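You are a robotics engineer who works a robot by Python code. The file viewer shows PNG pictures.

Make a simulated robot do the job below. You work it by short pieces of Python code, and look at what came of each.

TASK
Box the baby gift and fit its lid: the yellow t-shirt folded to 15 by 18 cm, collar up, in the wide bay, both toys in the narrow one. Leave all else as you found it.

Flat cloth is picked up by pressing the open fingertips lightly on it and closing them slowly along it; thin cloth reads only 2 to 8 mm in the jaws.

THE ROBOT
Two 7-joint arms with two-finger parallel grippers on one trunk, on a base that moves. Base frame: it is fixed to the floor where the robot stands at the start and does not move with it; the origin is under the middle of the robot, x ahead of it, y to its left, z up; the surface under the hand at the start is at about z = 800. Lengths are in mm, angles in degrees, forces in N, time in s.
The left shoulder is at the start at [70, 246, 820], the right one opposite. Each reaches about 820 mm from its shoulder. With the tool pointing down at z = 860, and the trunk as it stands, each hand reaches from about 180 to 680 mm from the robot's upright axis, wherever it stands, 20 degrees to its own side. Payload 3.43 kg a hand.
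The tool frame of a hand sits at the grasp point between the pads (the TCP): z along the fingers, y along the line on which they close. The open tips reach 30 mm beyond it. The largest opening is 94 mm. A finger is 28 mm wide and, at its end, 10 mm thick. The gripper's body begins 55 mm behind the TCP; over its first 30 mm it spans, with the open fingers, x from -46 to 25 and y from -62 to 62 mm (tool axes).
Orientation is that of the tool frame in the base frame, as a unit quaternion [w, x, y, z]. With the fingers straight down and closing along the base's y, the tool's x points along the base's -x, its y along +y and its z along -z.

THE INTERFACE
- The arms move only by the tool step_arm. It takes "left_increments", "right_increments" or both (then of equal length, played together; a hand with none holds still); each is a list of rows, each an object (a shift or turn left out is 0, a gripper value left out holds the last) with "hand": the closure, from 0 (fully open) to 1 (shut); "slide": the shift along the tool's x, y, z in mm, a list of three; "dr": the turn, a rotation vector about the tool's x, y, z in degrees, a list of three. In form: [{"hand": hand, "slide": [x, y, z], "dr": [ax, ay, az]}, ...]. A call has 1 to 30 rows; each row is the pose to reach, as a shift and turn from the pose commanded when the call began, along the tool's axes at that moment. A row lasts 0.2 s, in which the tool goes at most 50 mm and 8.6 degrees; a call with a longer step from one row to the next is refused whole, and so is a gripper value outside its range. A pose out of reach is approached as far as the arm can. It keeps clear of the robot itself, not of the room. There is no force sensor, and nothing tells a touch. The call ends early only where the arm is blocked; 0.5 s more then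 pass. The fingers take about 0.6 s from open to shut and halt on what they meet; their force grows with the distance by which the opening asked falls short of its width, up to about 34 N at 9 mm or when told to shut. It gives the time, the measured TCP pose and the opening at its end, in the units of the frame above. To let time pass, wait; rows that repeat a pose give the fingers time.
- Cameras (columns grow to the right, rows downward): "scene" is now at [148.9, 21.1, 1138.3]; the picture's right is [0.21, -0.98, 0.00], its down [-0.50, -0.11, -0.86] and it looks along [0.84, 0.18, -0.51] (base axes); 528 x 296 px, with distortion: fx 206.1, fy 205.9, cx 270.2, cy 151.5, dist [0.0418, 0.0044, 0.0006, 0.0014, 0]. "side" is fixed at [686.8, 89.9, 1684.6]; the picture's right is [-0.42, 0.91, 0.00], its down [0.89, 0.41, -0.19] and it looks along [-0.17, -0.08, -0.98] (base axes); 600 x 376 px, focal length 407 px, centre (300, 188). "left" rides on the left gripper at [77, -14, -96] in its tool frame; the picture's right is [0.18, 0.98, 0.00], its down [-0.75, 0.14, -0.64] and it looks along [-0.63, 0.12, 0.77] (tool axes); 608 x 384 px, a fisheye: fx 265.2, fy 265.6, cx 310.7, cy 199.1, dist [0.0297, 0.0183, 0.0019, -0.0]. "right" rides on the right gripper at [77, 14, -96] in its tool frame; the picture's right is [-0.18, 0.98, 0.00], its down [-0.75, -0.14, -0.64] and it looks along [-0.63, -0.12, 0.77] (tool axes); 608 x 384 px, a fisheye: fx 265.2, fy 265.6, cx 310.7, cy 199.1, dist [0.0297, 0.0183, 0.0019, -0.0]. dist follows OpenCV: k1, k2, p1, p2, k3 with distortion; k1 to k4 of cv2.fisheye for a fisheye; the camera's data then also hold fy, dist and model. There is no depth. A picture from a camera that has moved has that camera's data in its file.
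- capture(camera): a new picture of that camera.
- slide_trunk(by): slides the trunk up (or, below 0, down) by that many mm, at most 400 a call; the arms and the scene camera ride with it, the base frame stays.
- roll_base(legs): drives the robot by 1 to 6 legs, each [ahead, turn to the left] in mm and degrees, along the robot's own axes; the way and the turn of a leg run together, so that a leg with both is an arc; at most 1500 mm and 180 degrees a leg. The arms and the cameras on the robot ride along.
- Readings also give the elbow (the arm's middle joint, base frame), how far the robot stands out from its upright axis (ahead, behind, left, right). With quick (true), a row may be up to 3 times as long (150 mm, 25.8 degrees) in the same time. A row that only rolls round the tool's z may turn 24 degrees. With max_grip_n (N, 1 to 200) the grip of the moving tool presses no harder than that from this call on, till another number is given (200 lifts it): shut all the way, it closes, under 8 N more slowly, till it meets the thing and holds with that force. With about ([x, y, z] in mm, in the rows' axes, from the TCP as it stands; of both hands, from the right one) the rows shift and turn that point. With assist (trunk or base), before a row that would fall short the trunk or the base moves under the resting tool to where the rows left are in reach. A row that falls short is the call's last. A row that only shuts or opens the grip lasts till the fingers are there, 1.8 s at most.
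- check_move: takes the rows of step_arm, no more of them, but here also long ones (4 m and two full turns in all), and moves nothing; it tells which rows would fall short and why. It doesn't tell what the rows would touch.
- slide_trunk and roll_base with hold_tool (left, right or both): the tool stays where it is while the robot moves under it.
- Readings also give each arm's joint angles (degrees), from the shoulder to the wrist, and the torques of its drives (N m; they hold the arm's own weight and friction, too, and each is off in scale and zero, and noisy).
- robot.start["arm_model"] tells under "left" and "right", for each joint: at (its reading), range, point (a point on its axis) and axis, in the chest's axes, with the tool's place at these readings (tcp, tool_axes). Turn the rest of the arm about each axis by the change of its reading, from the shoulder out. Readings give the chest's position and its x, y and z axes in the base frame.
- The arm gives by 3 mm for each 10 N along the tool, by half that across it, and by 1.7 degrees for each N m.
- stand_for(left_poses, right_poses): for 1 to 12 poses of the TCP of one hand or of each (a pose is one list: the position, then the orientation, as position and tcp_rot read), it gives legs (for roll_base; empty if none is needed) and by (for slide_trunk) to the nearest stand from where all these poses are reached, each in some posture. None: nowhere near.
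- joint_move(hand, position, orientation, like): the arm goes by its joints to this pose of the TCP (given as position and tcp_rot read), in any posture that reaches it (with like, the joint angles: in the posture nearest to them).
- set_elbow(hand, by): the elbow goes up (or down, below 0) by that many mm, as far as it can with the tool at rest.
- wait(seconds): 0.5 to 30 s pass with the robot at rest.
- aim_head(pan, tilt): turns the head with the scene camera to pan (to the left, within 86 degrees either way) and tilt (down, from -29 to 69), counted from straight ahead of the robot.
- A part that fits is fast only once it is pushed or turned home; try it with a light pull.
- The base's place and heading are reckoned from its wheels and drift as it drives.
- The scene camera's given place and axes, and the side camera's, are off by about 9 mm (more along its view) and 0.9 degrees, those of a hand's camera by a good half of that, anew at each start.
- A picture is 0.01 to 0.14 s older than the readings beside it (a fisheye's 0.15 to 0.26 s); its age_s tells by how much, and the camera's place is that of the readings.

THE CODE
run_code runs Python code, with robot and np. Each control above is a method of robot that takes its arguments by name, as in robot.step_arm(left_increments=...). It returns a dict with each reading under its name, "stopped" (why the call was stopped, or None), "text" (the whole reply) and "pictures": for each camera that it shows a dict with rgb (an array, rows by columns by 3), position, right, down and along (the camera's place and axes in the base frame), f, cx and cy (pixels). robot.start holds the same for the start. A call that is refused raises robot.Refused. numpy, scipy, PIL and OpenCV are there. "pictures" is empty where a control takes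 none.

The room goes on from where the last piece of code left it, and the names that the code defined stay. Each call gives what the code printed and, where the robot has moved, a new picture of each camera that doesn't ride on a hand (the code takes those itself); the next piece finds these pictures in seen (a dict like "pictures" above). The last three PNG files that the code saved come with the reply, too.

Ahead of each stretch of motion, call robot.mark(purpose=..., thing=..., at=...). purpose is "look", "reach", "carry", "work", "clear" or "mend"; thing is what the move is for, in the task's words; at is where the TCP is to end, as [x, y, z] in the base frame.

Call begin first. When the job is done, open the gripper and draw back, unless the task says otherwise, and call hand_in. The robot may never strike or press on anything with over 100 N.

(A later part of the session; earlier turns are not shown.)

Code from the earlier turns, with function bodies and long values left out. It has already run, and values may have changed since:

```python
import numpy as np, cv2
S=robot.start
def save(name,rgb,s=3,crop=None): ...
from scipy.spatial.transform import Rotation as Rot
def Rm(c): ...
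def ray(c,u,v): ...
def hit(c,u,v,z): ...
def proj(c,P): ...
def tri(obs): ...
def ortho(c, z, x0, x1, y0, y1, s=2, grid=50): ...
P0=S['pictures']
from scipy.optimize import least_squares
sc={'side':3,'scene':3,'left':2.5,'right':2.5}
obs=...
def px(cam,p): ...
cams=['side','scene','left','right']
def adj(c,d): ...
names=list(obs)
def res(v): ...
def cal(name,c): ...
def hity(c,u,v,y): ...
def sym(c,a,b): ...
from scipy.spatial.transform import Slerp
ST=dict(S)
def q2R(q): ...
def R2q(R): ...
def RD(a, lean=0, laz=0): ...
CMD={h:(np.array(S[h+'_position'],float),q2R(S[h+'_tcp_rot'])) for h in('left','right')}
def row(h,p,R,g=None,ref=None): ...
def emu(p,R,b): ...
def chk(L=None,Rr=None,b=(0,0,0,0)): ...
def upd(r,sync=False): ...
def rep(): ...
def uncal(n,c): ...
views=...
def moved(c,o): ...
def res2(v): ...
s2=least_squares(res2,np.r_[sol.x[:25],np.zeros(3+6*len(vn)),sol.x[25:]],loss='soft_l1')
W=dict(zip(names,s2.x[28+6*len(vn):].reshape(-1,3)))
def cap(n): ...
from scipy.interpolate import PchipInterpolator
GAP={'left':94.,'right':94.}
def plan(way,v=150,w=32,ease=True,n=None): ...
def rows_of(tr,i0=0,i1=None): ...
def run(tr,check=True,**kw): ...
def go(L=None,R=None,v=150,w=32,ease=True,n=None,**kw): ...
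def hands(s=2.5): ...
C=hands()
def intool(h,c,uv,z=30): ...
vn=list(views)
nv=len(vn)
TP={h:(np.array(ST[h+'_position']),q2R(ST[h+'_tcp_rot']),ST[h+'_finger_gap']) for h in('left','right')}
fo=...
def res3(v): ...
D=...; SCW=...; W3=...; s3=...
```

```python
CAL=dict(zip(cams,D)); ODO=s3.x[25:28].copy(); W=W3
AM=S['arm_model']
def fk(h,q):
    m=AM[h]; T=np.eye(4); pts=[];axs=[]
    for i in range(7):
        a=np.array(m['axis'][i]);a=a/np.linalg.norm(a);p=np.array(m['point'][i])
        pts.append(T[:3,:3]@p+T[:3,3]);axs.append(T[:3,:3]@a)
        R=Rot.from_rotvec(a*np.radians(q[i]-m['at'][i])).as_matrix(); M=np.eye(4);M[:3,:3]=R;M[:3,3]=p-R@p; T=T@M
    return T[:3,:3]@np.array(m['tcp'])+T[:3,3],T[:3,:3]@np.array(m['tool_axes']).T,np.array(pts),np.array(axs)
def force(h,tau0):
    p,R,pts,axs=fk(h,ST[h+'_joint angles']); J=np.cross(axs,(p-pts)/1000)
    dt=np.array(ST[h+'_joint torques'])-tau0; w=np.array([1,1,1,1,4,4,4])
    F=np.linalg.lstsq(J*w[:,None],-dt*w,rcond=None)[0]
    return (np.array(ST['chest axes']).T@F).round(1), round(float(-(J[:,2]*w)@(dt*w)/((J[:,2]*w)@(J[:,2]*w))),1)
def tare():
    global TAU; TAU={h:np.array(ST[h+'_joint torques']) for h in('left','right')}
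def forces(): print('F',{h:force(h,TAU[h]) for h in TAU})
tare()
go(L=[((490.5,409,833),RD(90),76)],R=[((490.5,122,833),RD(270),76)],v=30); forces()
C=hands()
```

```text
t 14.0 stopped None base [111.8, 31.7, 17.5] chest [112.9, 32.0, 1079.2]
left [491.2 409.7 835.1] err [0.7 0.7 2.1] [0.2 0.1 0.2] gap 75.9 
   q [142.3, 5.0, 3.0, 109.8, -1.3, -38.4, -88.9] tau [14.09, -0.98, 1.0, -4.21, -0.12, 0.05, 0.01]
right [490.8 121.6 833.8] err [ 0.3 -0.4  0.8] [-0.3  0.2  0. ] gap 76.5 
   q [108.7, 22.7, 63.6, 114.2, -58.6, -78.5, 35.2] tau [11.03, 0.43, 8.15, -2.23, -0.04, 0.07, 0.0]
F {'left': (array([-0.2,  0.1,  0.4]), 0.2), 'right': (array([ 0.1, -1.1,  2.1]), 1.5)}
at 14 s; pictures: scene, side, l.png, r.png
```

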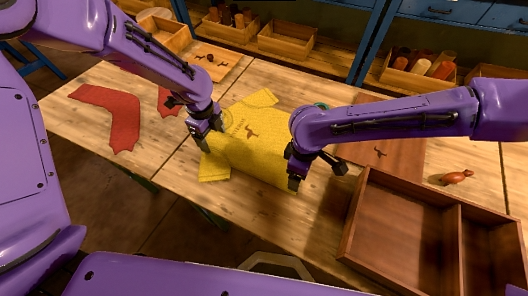

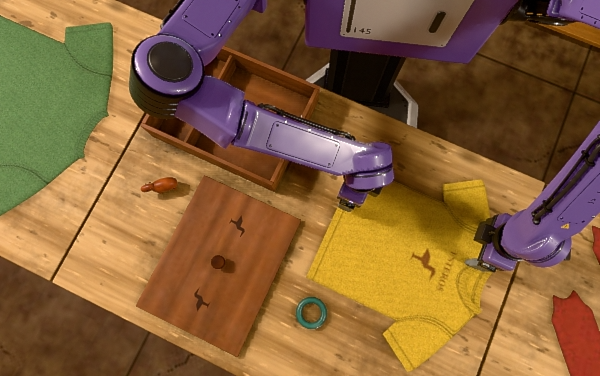

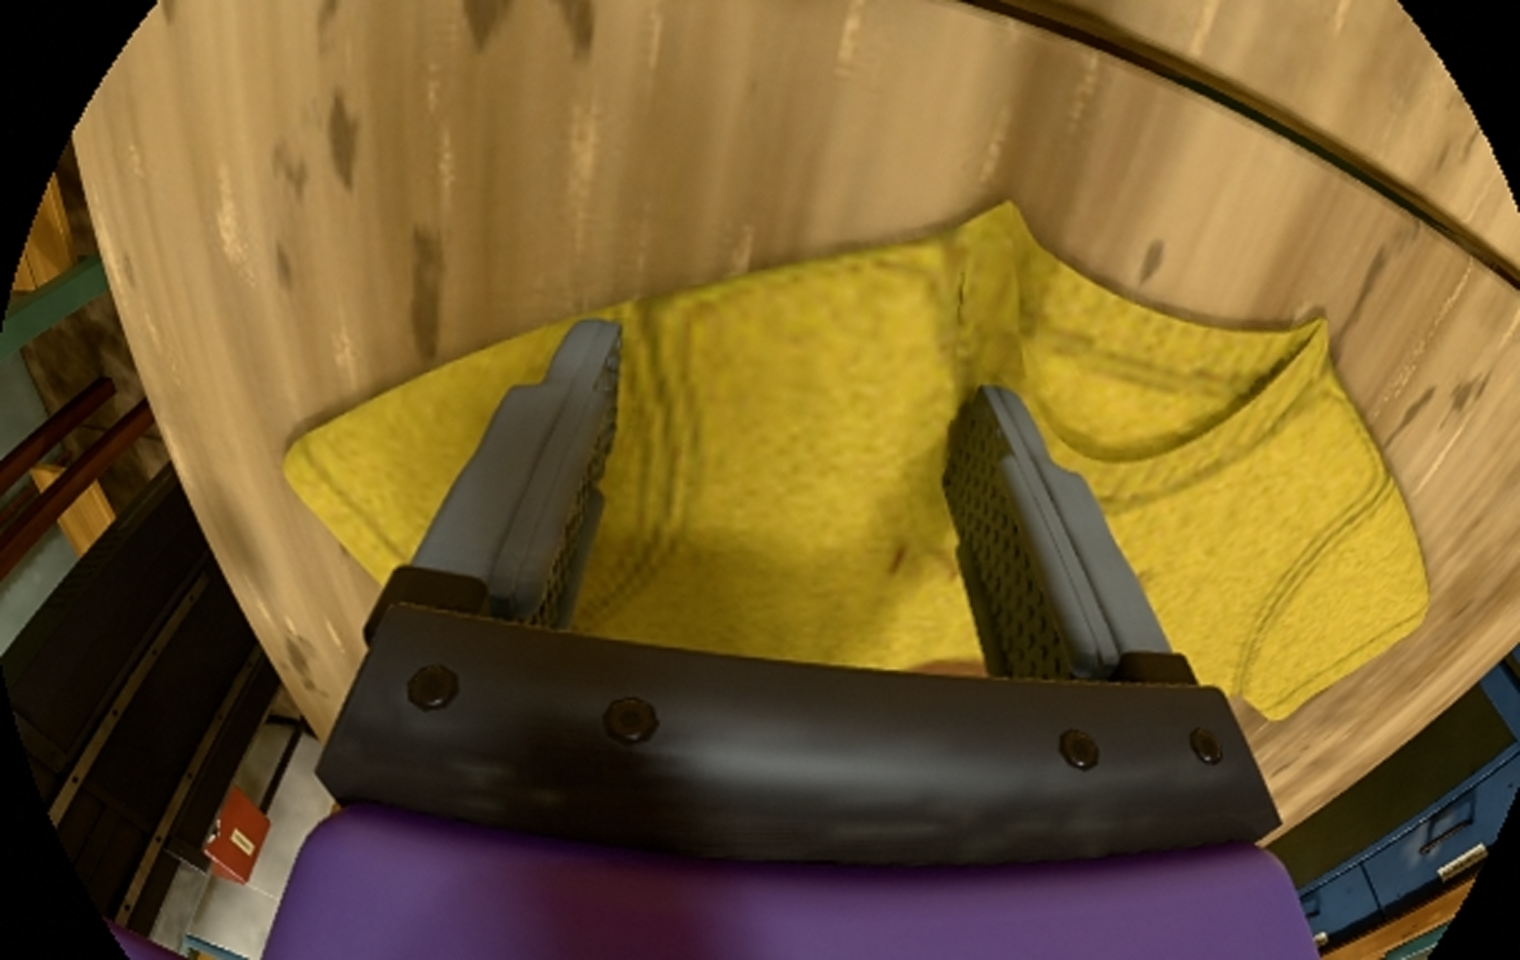

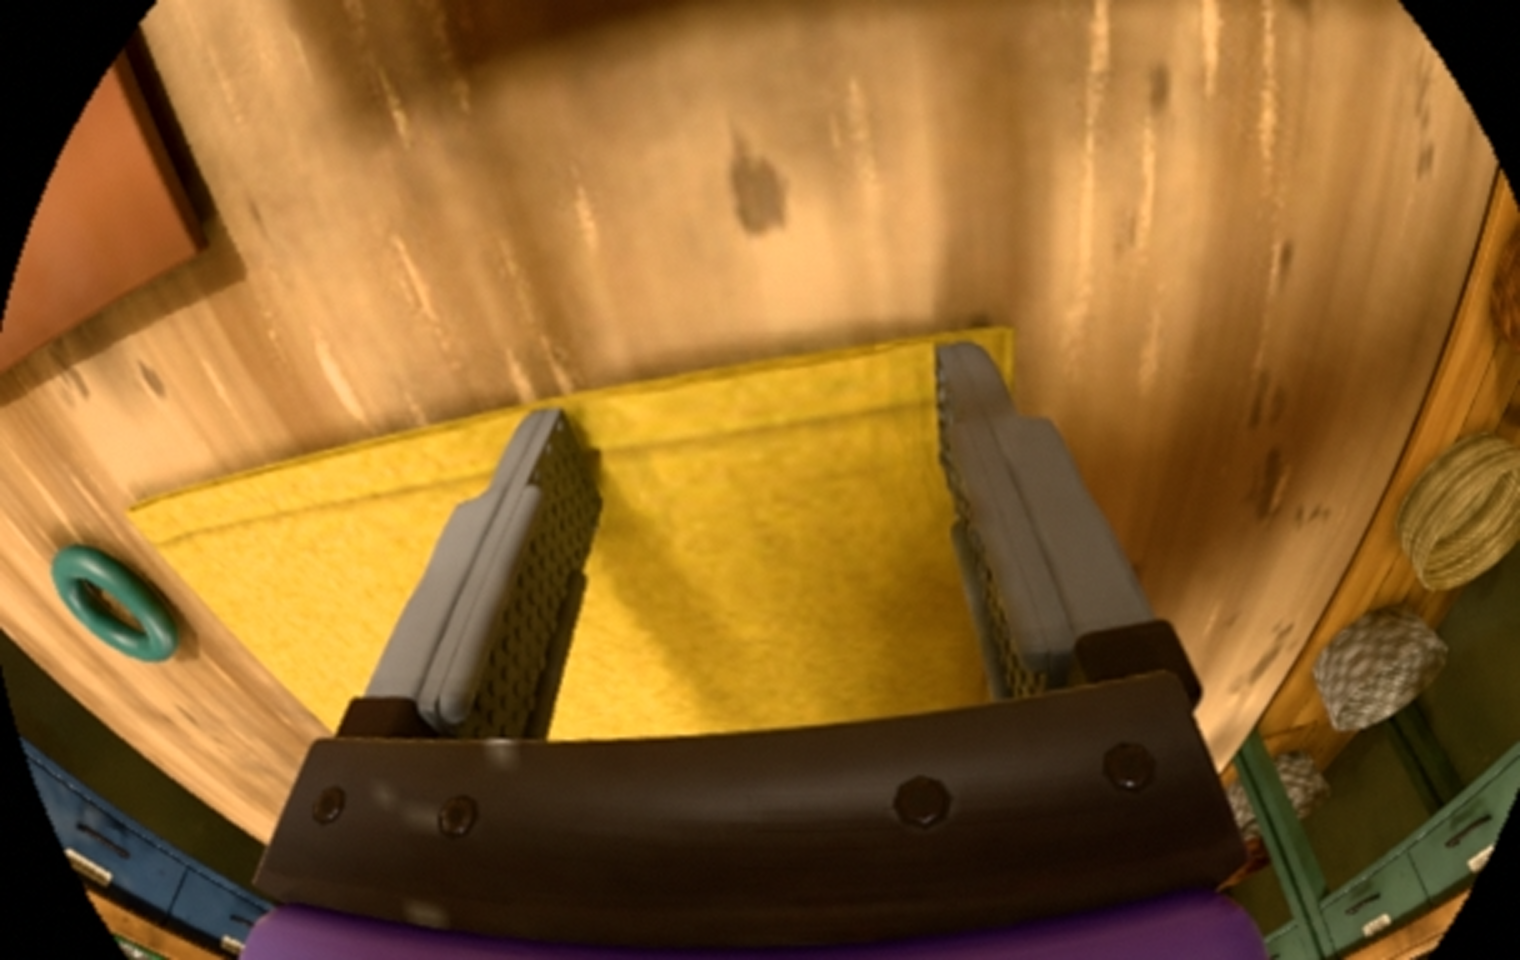

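```python
tare()
go(L=[((490.5,409,831),RD(90),76)],R=[((490.5,122,831),RD(270),76)],v=30,ease=False); forces()
```

```text
t 14.9 stopped None base [111.8, 31.7, 17.5] chest [112.6, 31.9, 1079.3]
left [491.6 410.  833.9] err [1.1 1.  2.9] [0.3 0.  0.2] gap 75.9 
   q [142.0, 5.0, 3.0, 109.7, -1.4, -38.1, -89.0] tau [14.21, -0.4, 0.69, -3.91, 0.03, -0.07, 0.01]
right [491.9 120.6 833.1] err [ 1.4 -1.4  2.1] [ 0.1  0.2 -0.2] gap 76.5 
   q [108.5, 22.9, 63.5, 114.3, -59.1, -78.0, 35.1] tau [10.57, 1.33, 7.73, -1.66, -0.05, -0.01, -0.07]
F {'left': (array([ 0.8,  0.4, -0.7]), 0.1), 'right': (array([-0.1,  1. ,  0.7]), 1.2)}
at 15 s; pictures: scene, side
```

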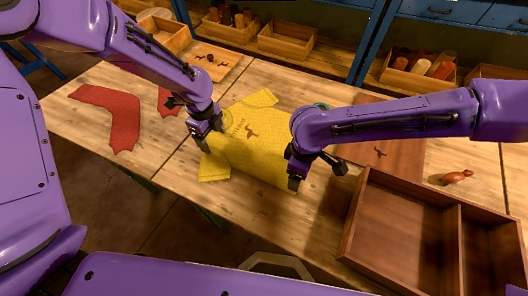

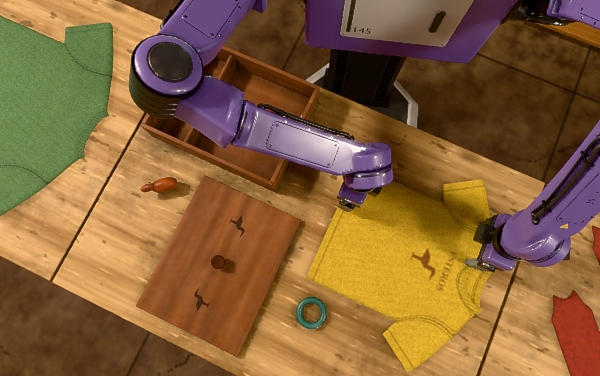

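```python
def fkw(h): 
    return (np.array(ST['chest position'])+np.array(ST['chest axes']).T@fk(h,ST[h+'_joint angles'])[0]).round(1)
print(fkw('left'),fkw('right'))
go(L=[((490.5,409,829),RD(90),76)],R=[((490.5,122,829),RD(270),76)],v=30,ease=False); forces(); print(fkw('left'),fkw('right'))
```

```text
[492.  410.1 833.5] [493.  120.6 833.4]
t 15.4 stopped None base [111.8, 31.7, 17.5] chest [111.9, 30.5, 1080.2]
left [491.1 409.5 833.5] err [0.6 0.5 4.5] [ 0.2 -0.2  0.2] gap 75.9 
   q [141.9, 5.0, 3.0, 109.8, -1.6, -37.7, -89.0] tau [12.01, -1.21, 1.13, -2.69, -0.08, -0.14, 0.04]
right [491.6 120.9 832.7] err [ 1.1 -1.1  3.7] [0.2 0.2 0. ] gap 76.5 
   q [108.4, 22.8, 63.5, 114.2, -59.3, -77.9, 35.2] tau [9.98, -0.05, 6.44, -1.78, 0.01, 0.45, 0.03]
F {'left': (array([1.1, 0.9, 4.3]), 5.6), 'right': (array([ 0.6, -1.7,  5.1]), 4.5)}
[491.4 408.7 833.8] [492.6 120.  834. ]
at 16 s; pictures: scene, side
```

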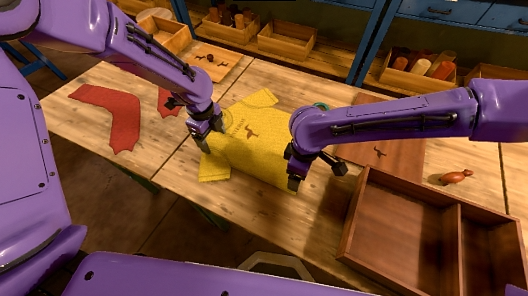

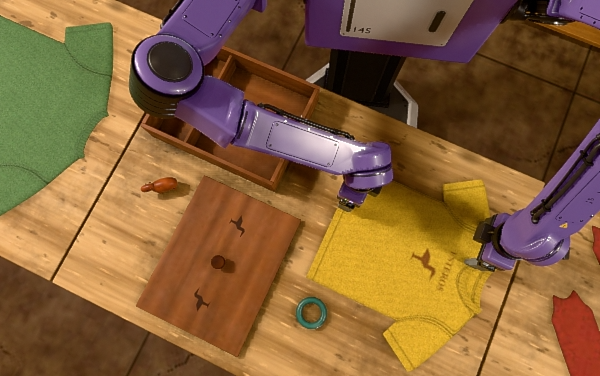

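```python
robot.mark(purpose='work',thing='yellow t-shirt, pinch the near fold line',at=[527,409,833])
go(L=[((527,409,829.5),RD(90),0)],R=[((527,122,829.5),RD(270),0)],ease=False,n=13); forces()
C=hands(); save('a.png',C['scene']['rgb'],6,(150,70,400,220))
```

```text
t 18.6 stopped None base [111.8, 31.7, 17.5] chest [111.5, 30.6, 1078.5]
left [526.9 409.3 832.5] err [-0.1  0.3  3. ] [0.3 0.  0.2] gap 8.5 
   q [137.7, 3.1, 4.0, 101.2, 2.2, -42.9, -88.3] tau [13.83, -0.42, 1.08, -5.02, -0.08, 0.16, 0.11]
right [526.4 121.4 832.7] err [-0.6 -0.6  3.2] [-0.1  0.2 -0.2] gap 7.1 
   q [106.9, 23.7, 63.9, 108.3, -57.3, -79.9, 29.4] tau [10.61, 1.22, 5.8, -2.94, -0.24, -0.45, -0.05]
F {'left': (array([-1. , -0.3,  0.6]), -0.3), 'right': (array([-1.8,  2.9,  2.8]), 3.5)}
at 19 s; pictures: scene, side, l.png, r.png, a.png
```

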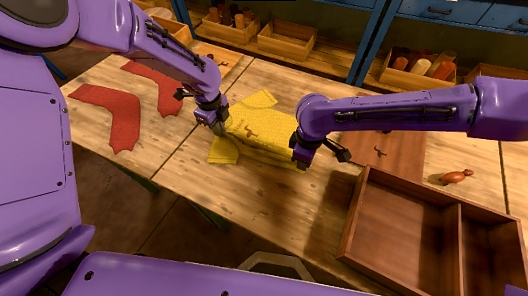

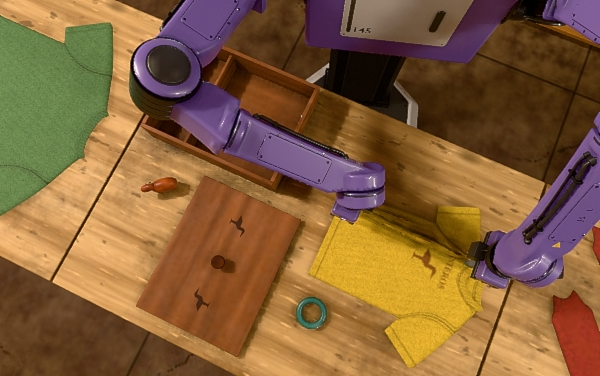

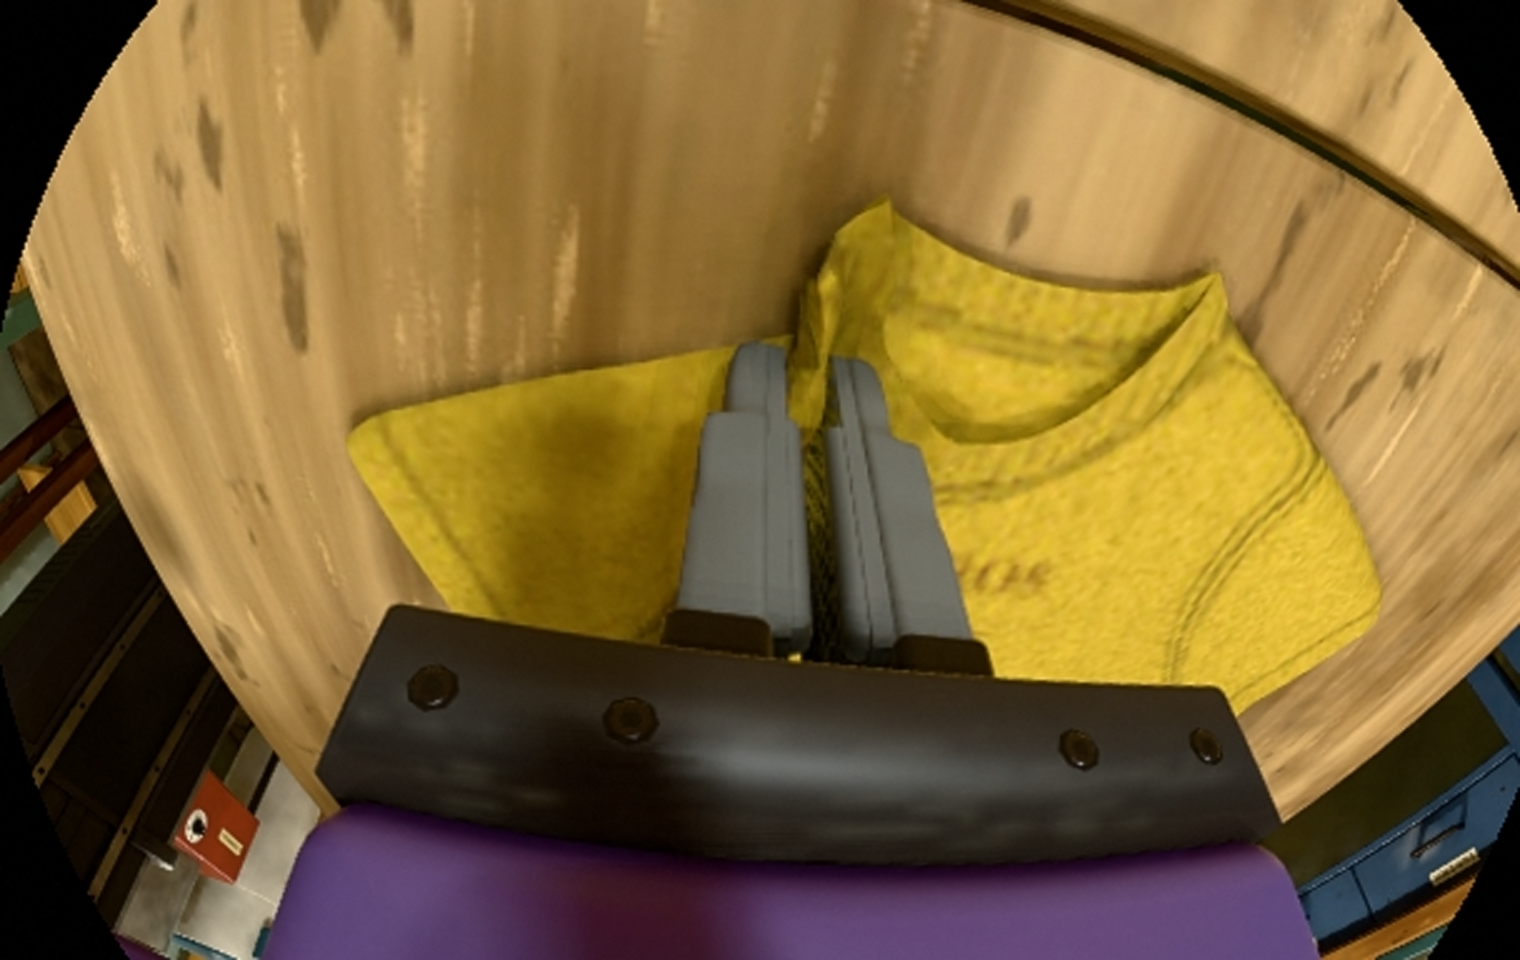

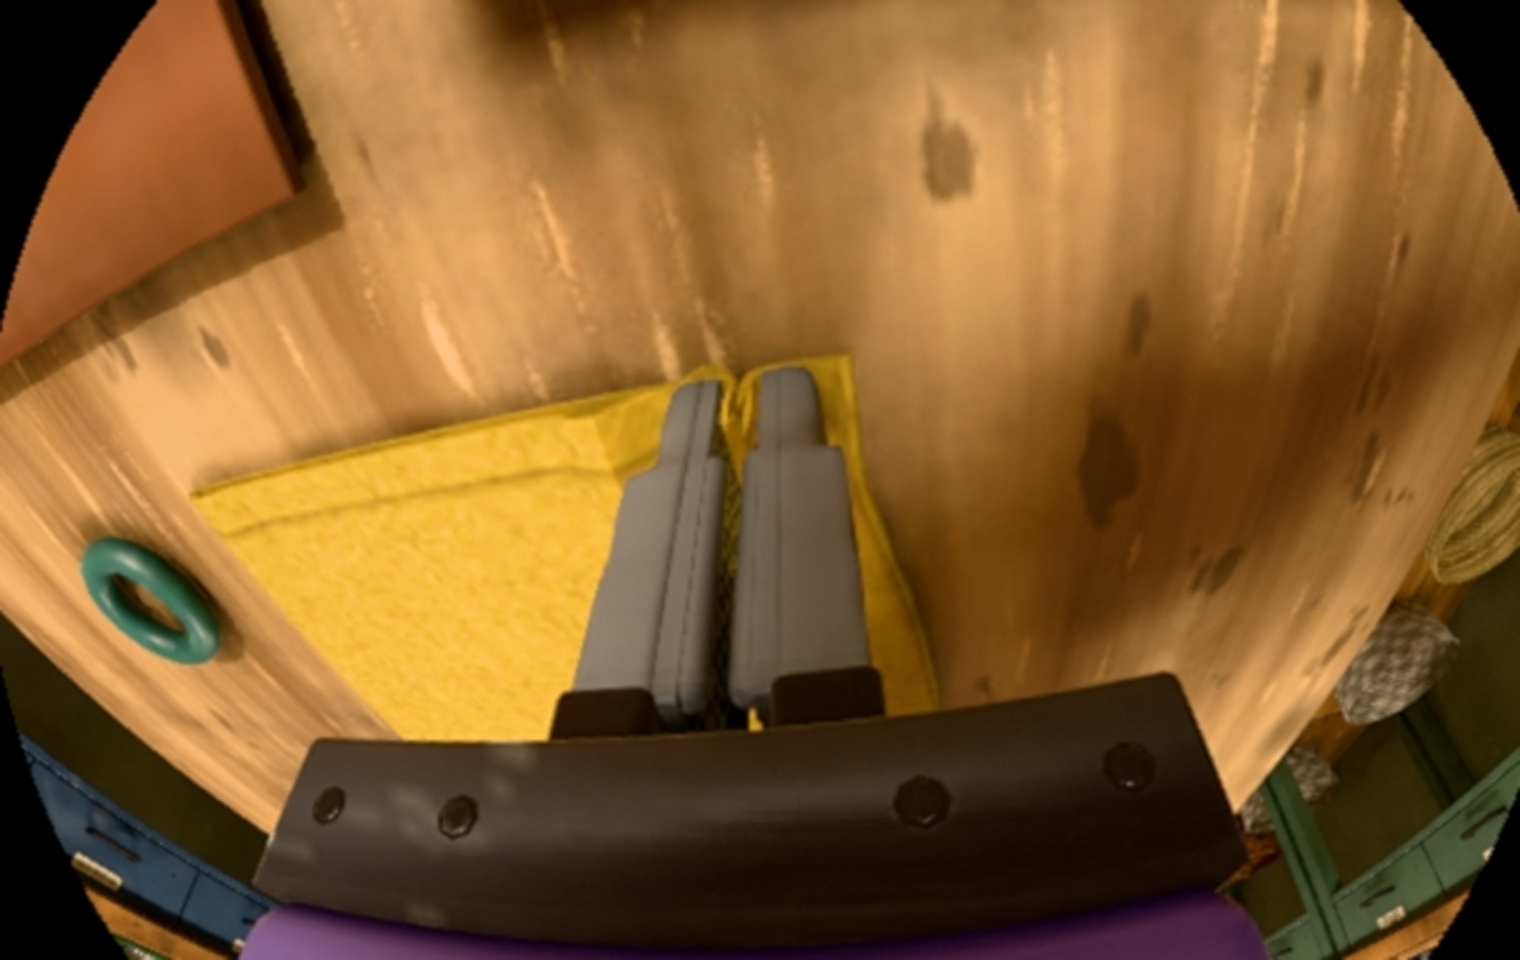

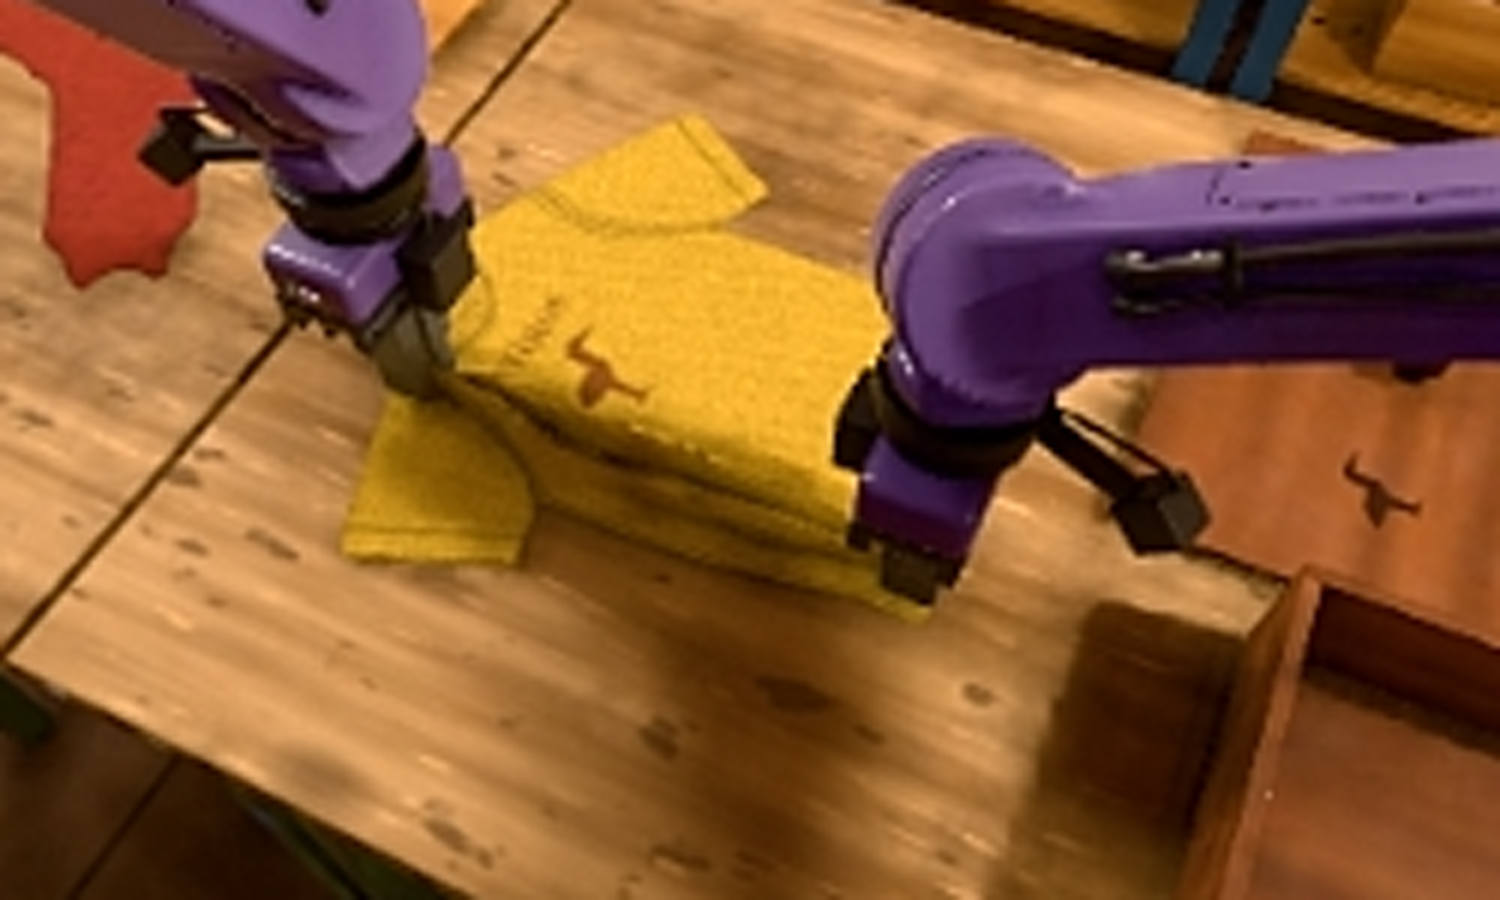

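```python
save('b.png',C['right']['rgb'],10,(230,120,370,220))
robot.mark(purpose='work',thing='yellow t-shirt, fold the near side under',at=[600,410,958])
go(L=[((538,409.5,865),RD(90),0),((600,410,958),RD(90),0)],R=[((538,121.5,865),RD(270),0),((600,121,958),RD(270),0)],v=90)
C=hands(); save('a.png',C['scene']['rgb'],6,(150,50,400,200))
```

```text
t 21.4 stopped None base [111.8, 31.7, 17.5] chest [112.4, 31.1, 1077.6]
left [600.7 410.1 961.4] err [0.7 0.1 3.4] [0.3 0.  0.2] gap 8.1 
   q [141.1, 2.5, 8.1, 80.4, 11.6, -72.3, -78.5] tau [16.61, -0.16, 1.3, -6.92, -0.17, -0.02, 0.08]
right [602.  119.3 958. ] err [ 2.  -1.7  0. ] [-0.1  0.2 -0.2] gap 7.1 
   q [116.8, 25.4, 69.2, 94.5, -36.7, -96.6, 19.6] tau [13.76, 0.55, 8.6, -4.66, 0.03, -0.36, -0.04]
at 22 s; pictures: scene, side, l.png, r.png, a.png
```

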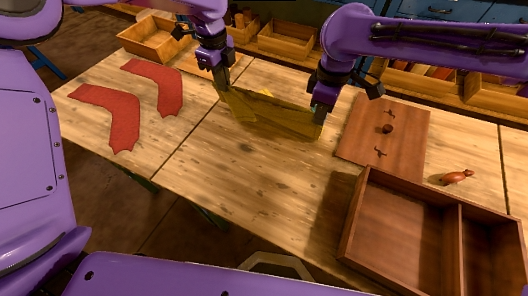

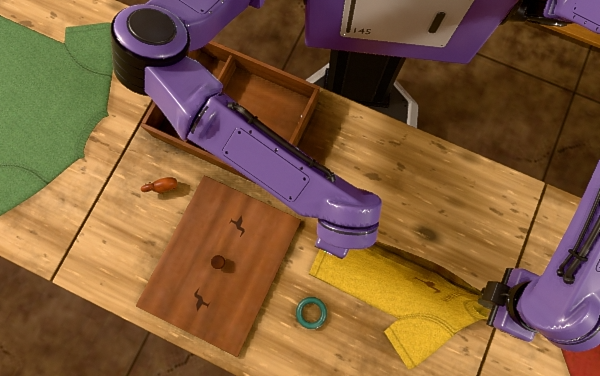

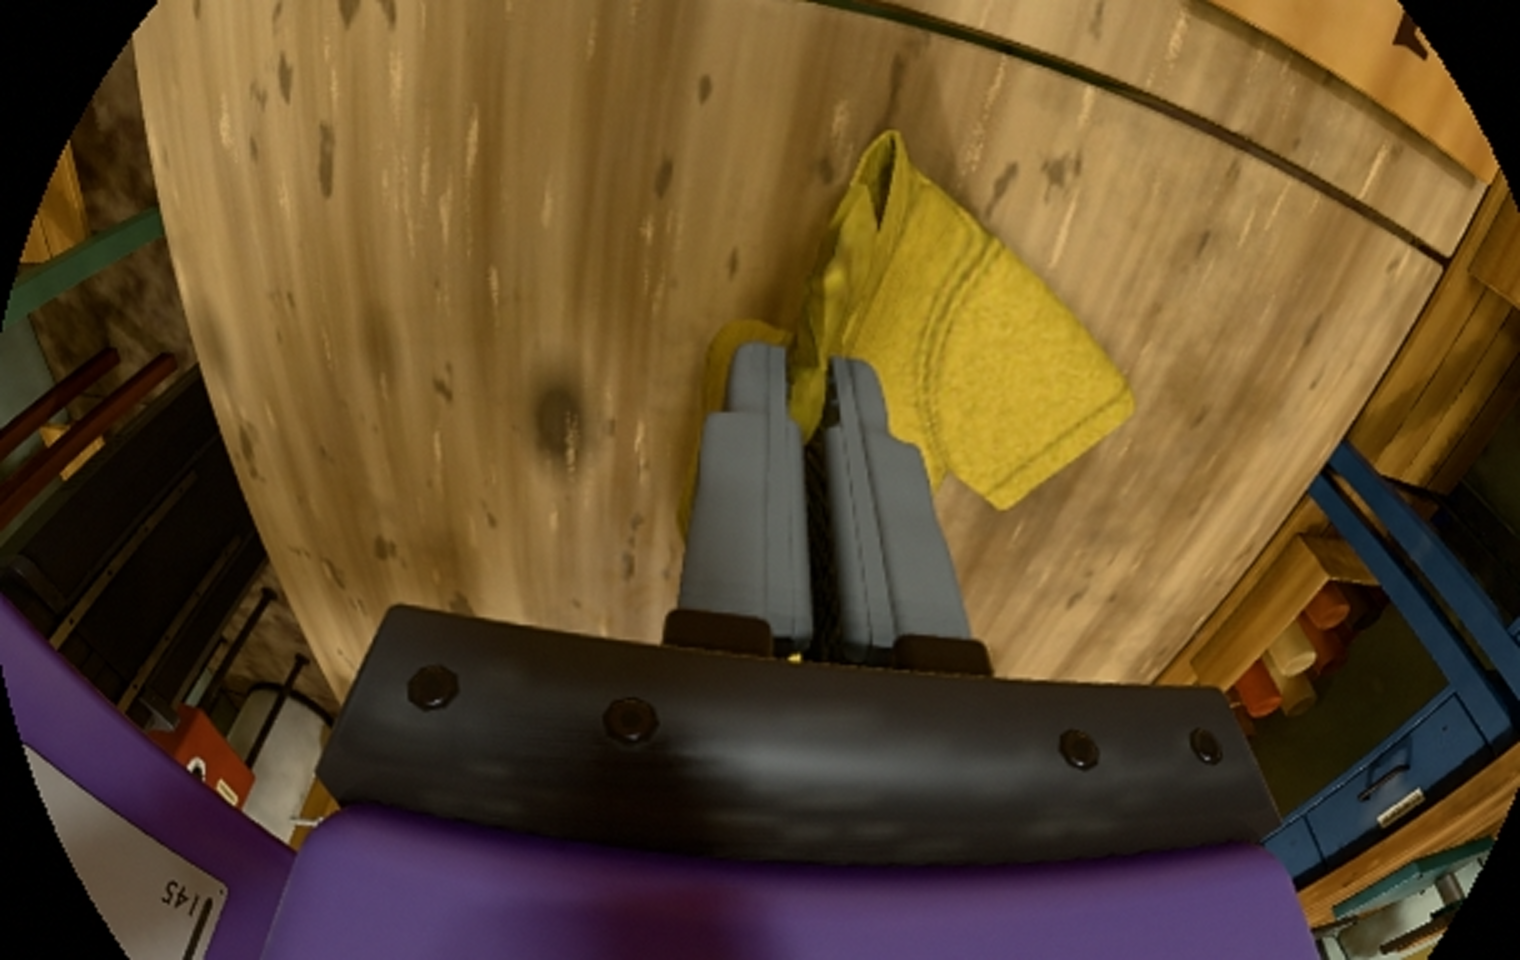

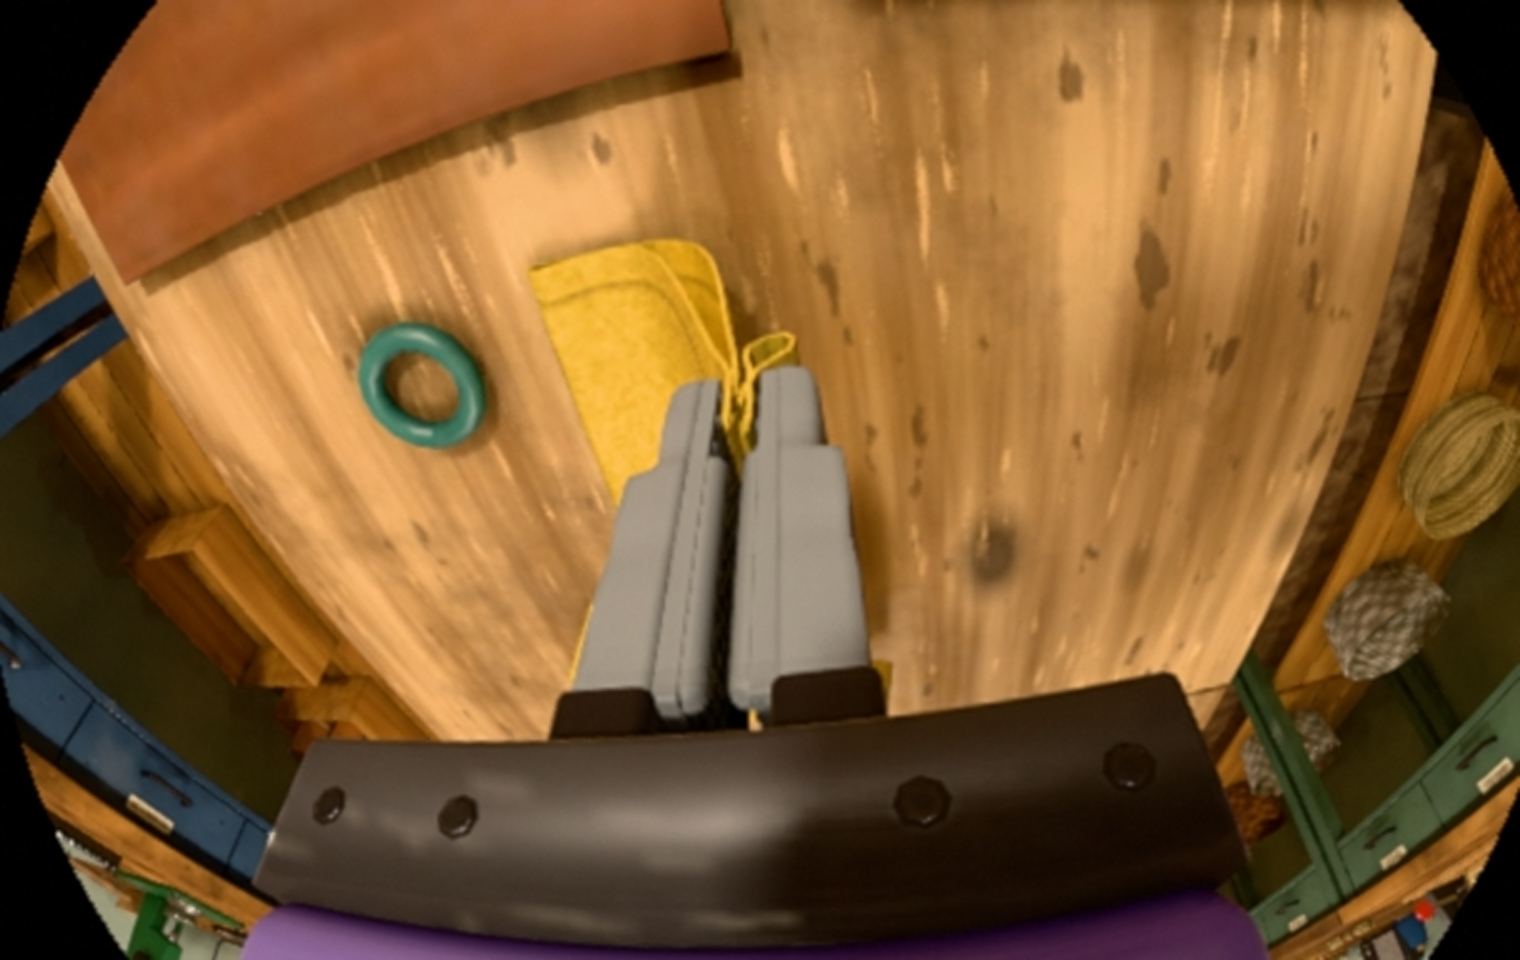

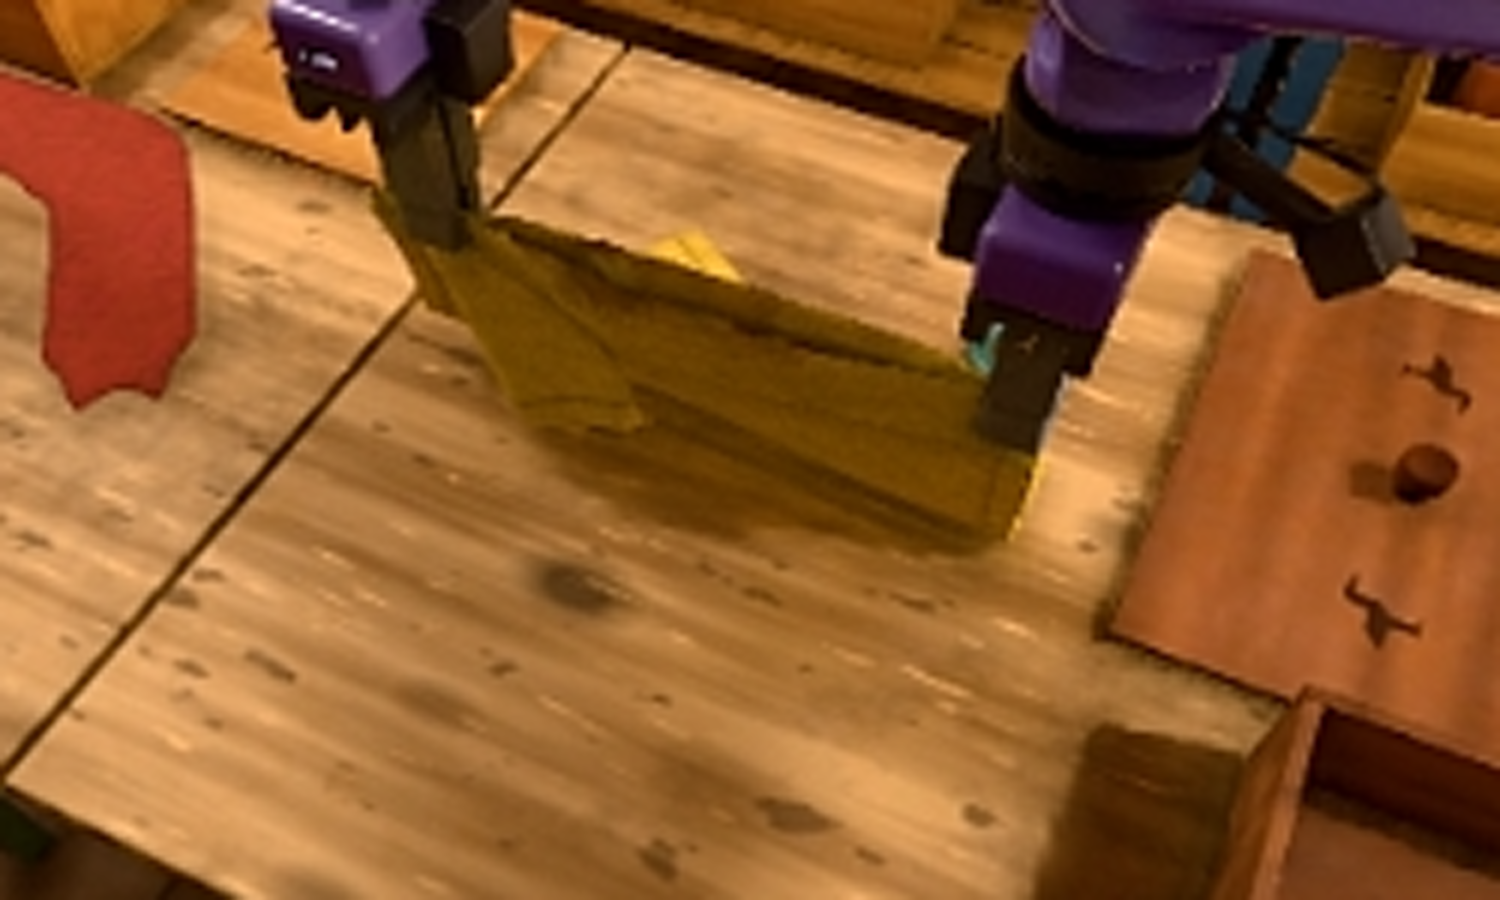

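```python
def tip(x,y,z,R,g): return (np.array([x,y,z])-30*R[:,2],R,g)
def both(seq,yl,yr,laz):
    return dict(L=[tip(x,yl,z,RD(90,le,laz),g) for x,z,le,g in seq],R=[tip(x,yr,z,RD(270,le,laz),g) for x,z,le,g in seq])
robot.mark(purpose='work',thing='yellow t-shirt, fold the near side under',at=[462,410,839])
go(**both([(578,903,8,0),(512,828,32,0),(497,817,37,0),(480,815,38,0)],410,121,180),v=80,w=25)
C=hands(); save('a.png',C['scene']['rgb'],6,(150,70,400,220))
```

```text
t 25.3 stopped None base [111.8, 31.7, 17.5] chest [112.5, 31.3, 1077.8]
left [463.9 409.3 839.2] err [ 2.4 -0.7  0.6] [0.3 0.2 0.1] gap 8.1 
   q [151.1, 19.8, -4.8, 137.5, -22.9, 25.2, -115.1] tau [11.44, -3.41, 2.13, -2.13, -0.17, 0.54, -0.02]
right [462.9 121.  840.3] err [1.4 0.  1.7] [-0.1  0.3  0.1] gap 7.0 
   q [121.8, 0.2, 56.8, 128.0, -81.4, -89.9, 82.4] tau [9.6, 2.65, 5.67, -1.96, -0.16, -0.98, 0.05]
at 25 s; pictures: scene, side, l.png, r.png, a.png
```

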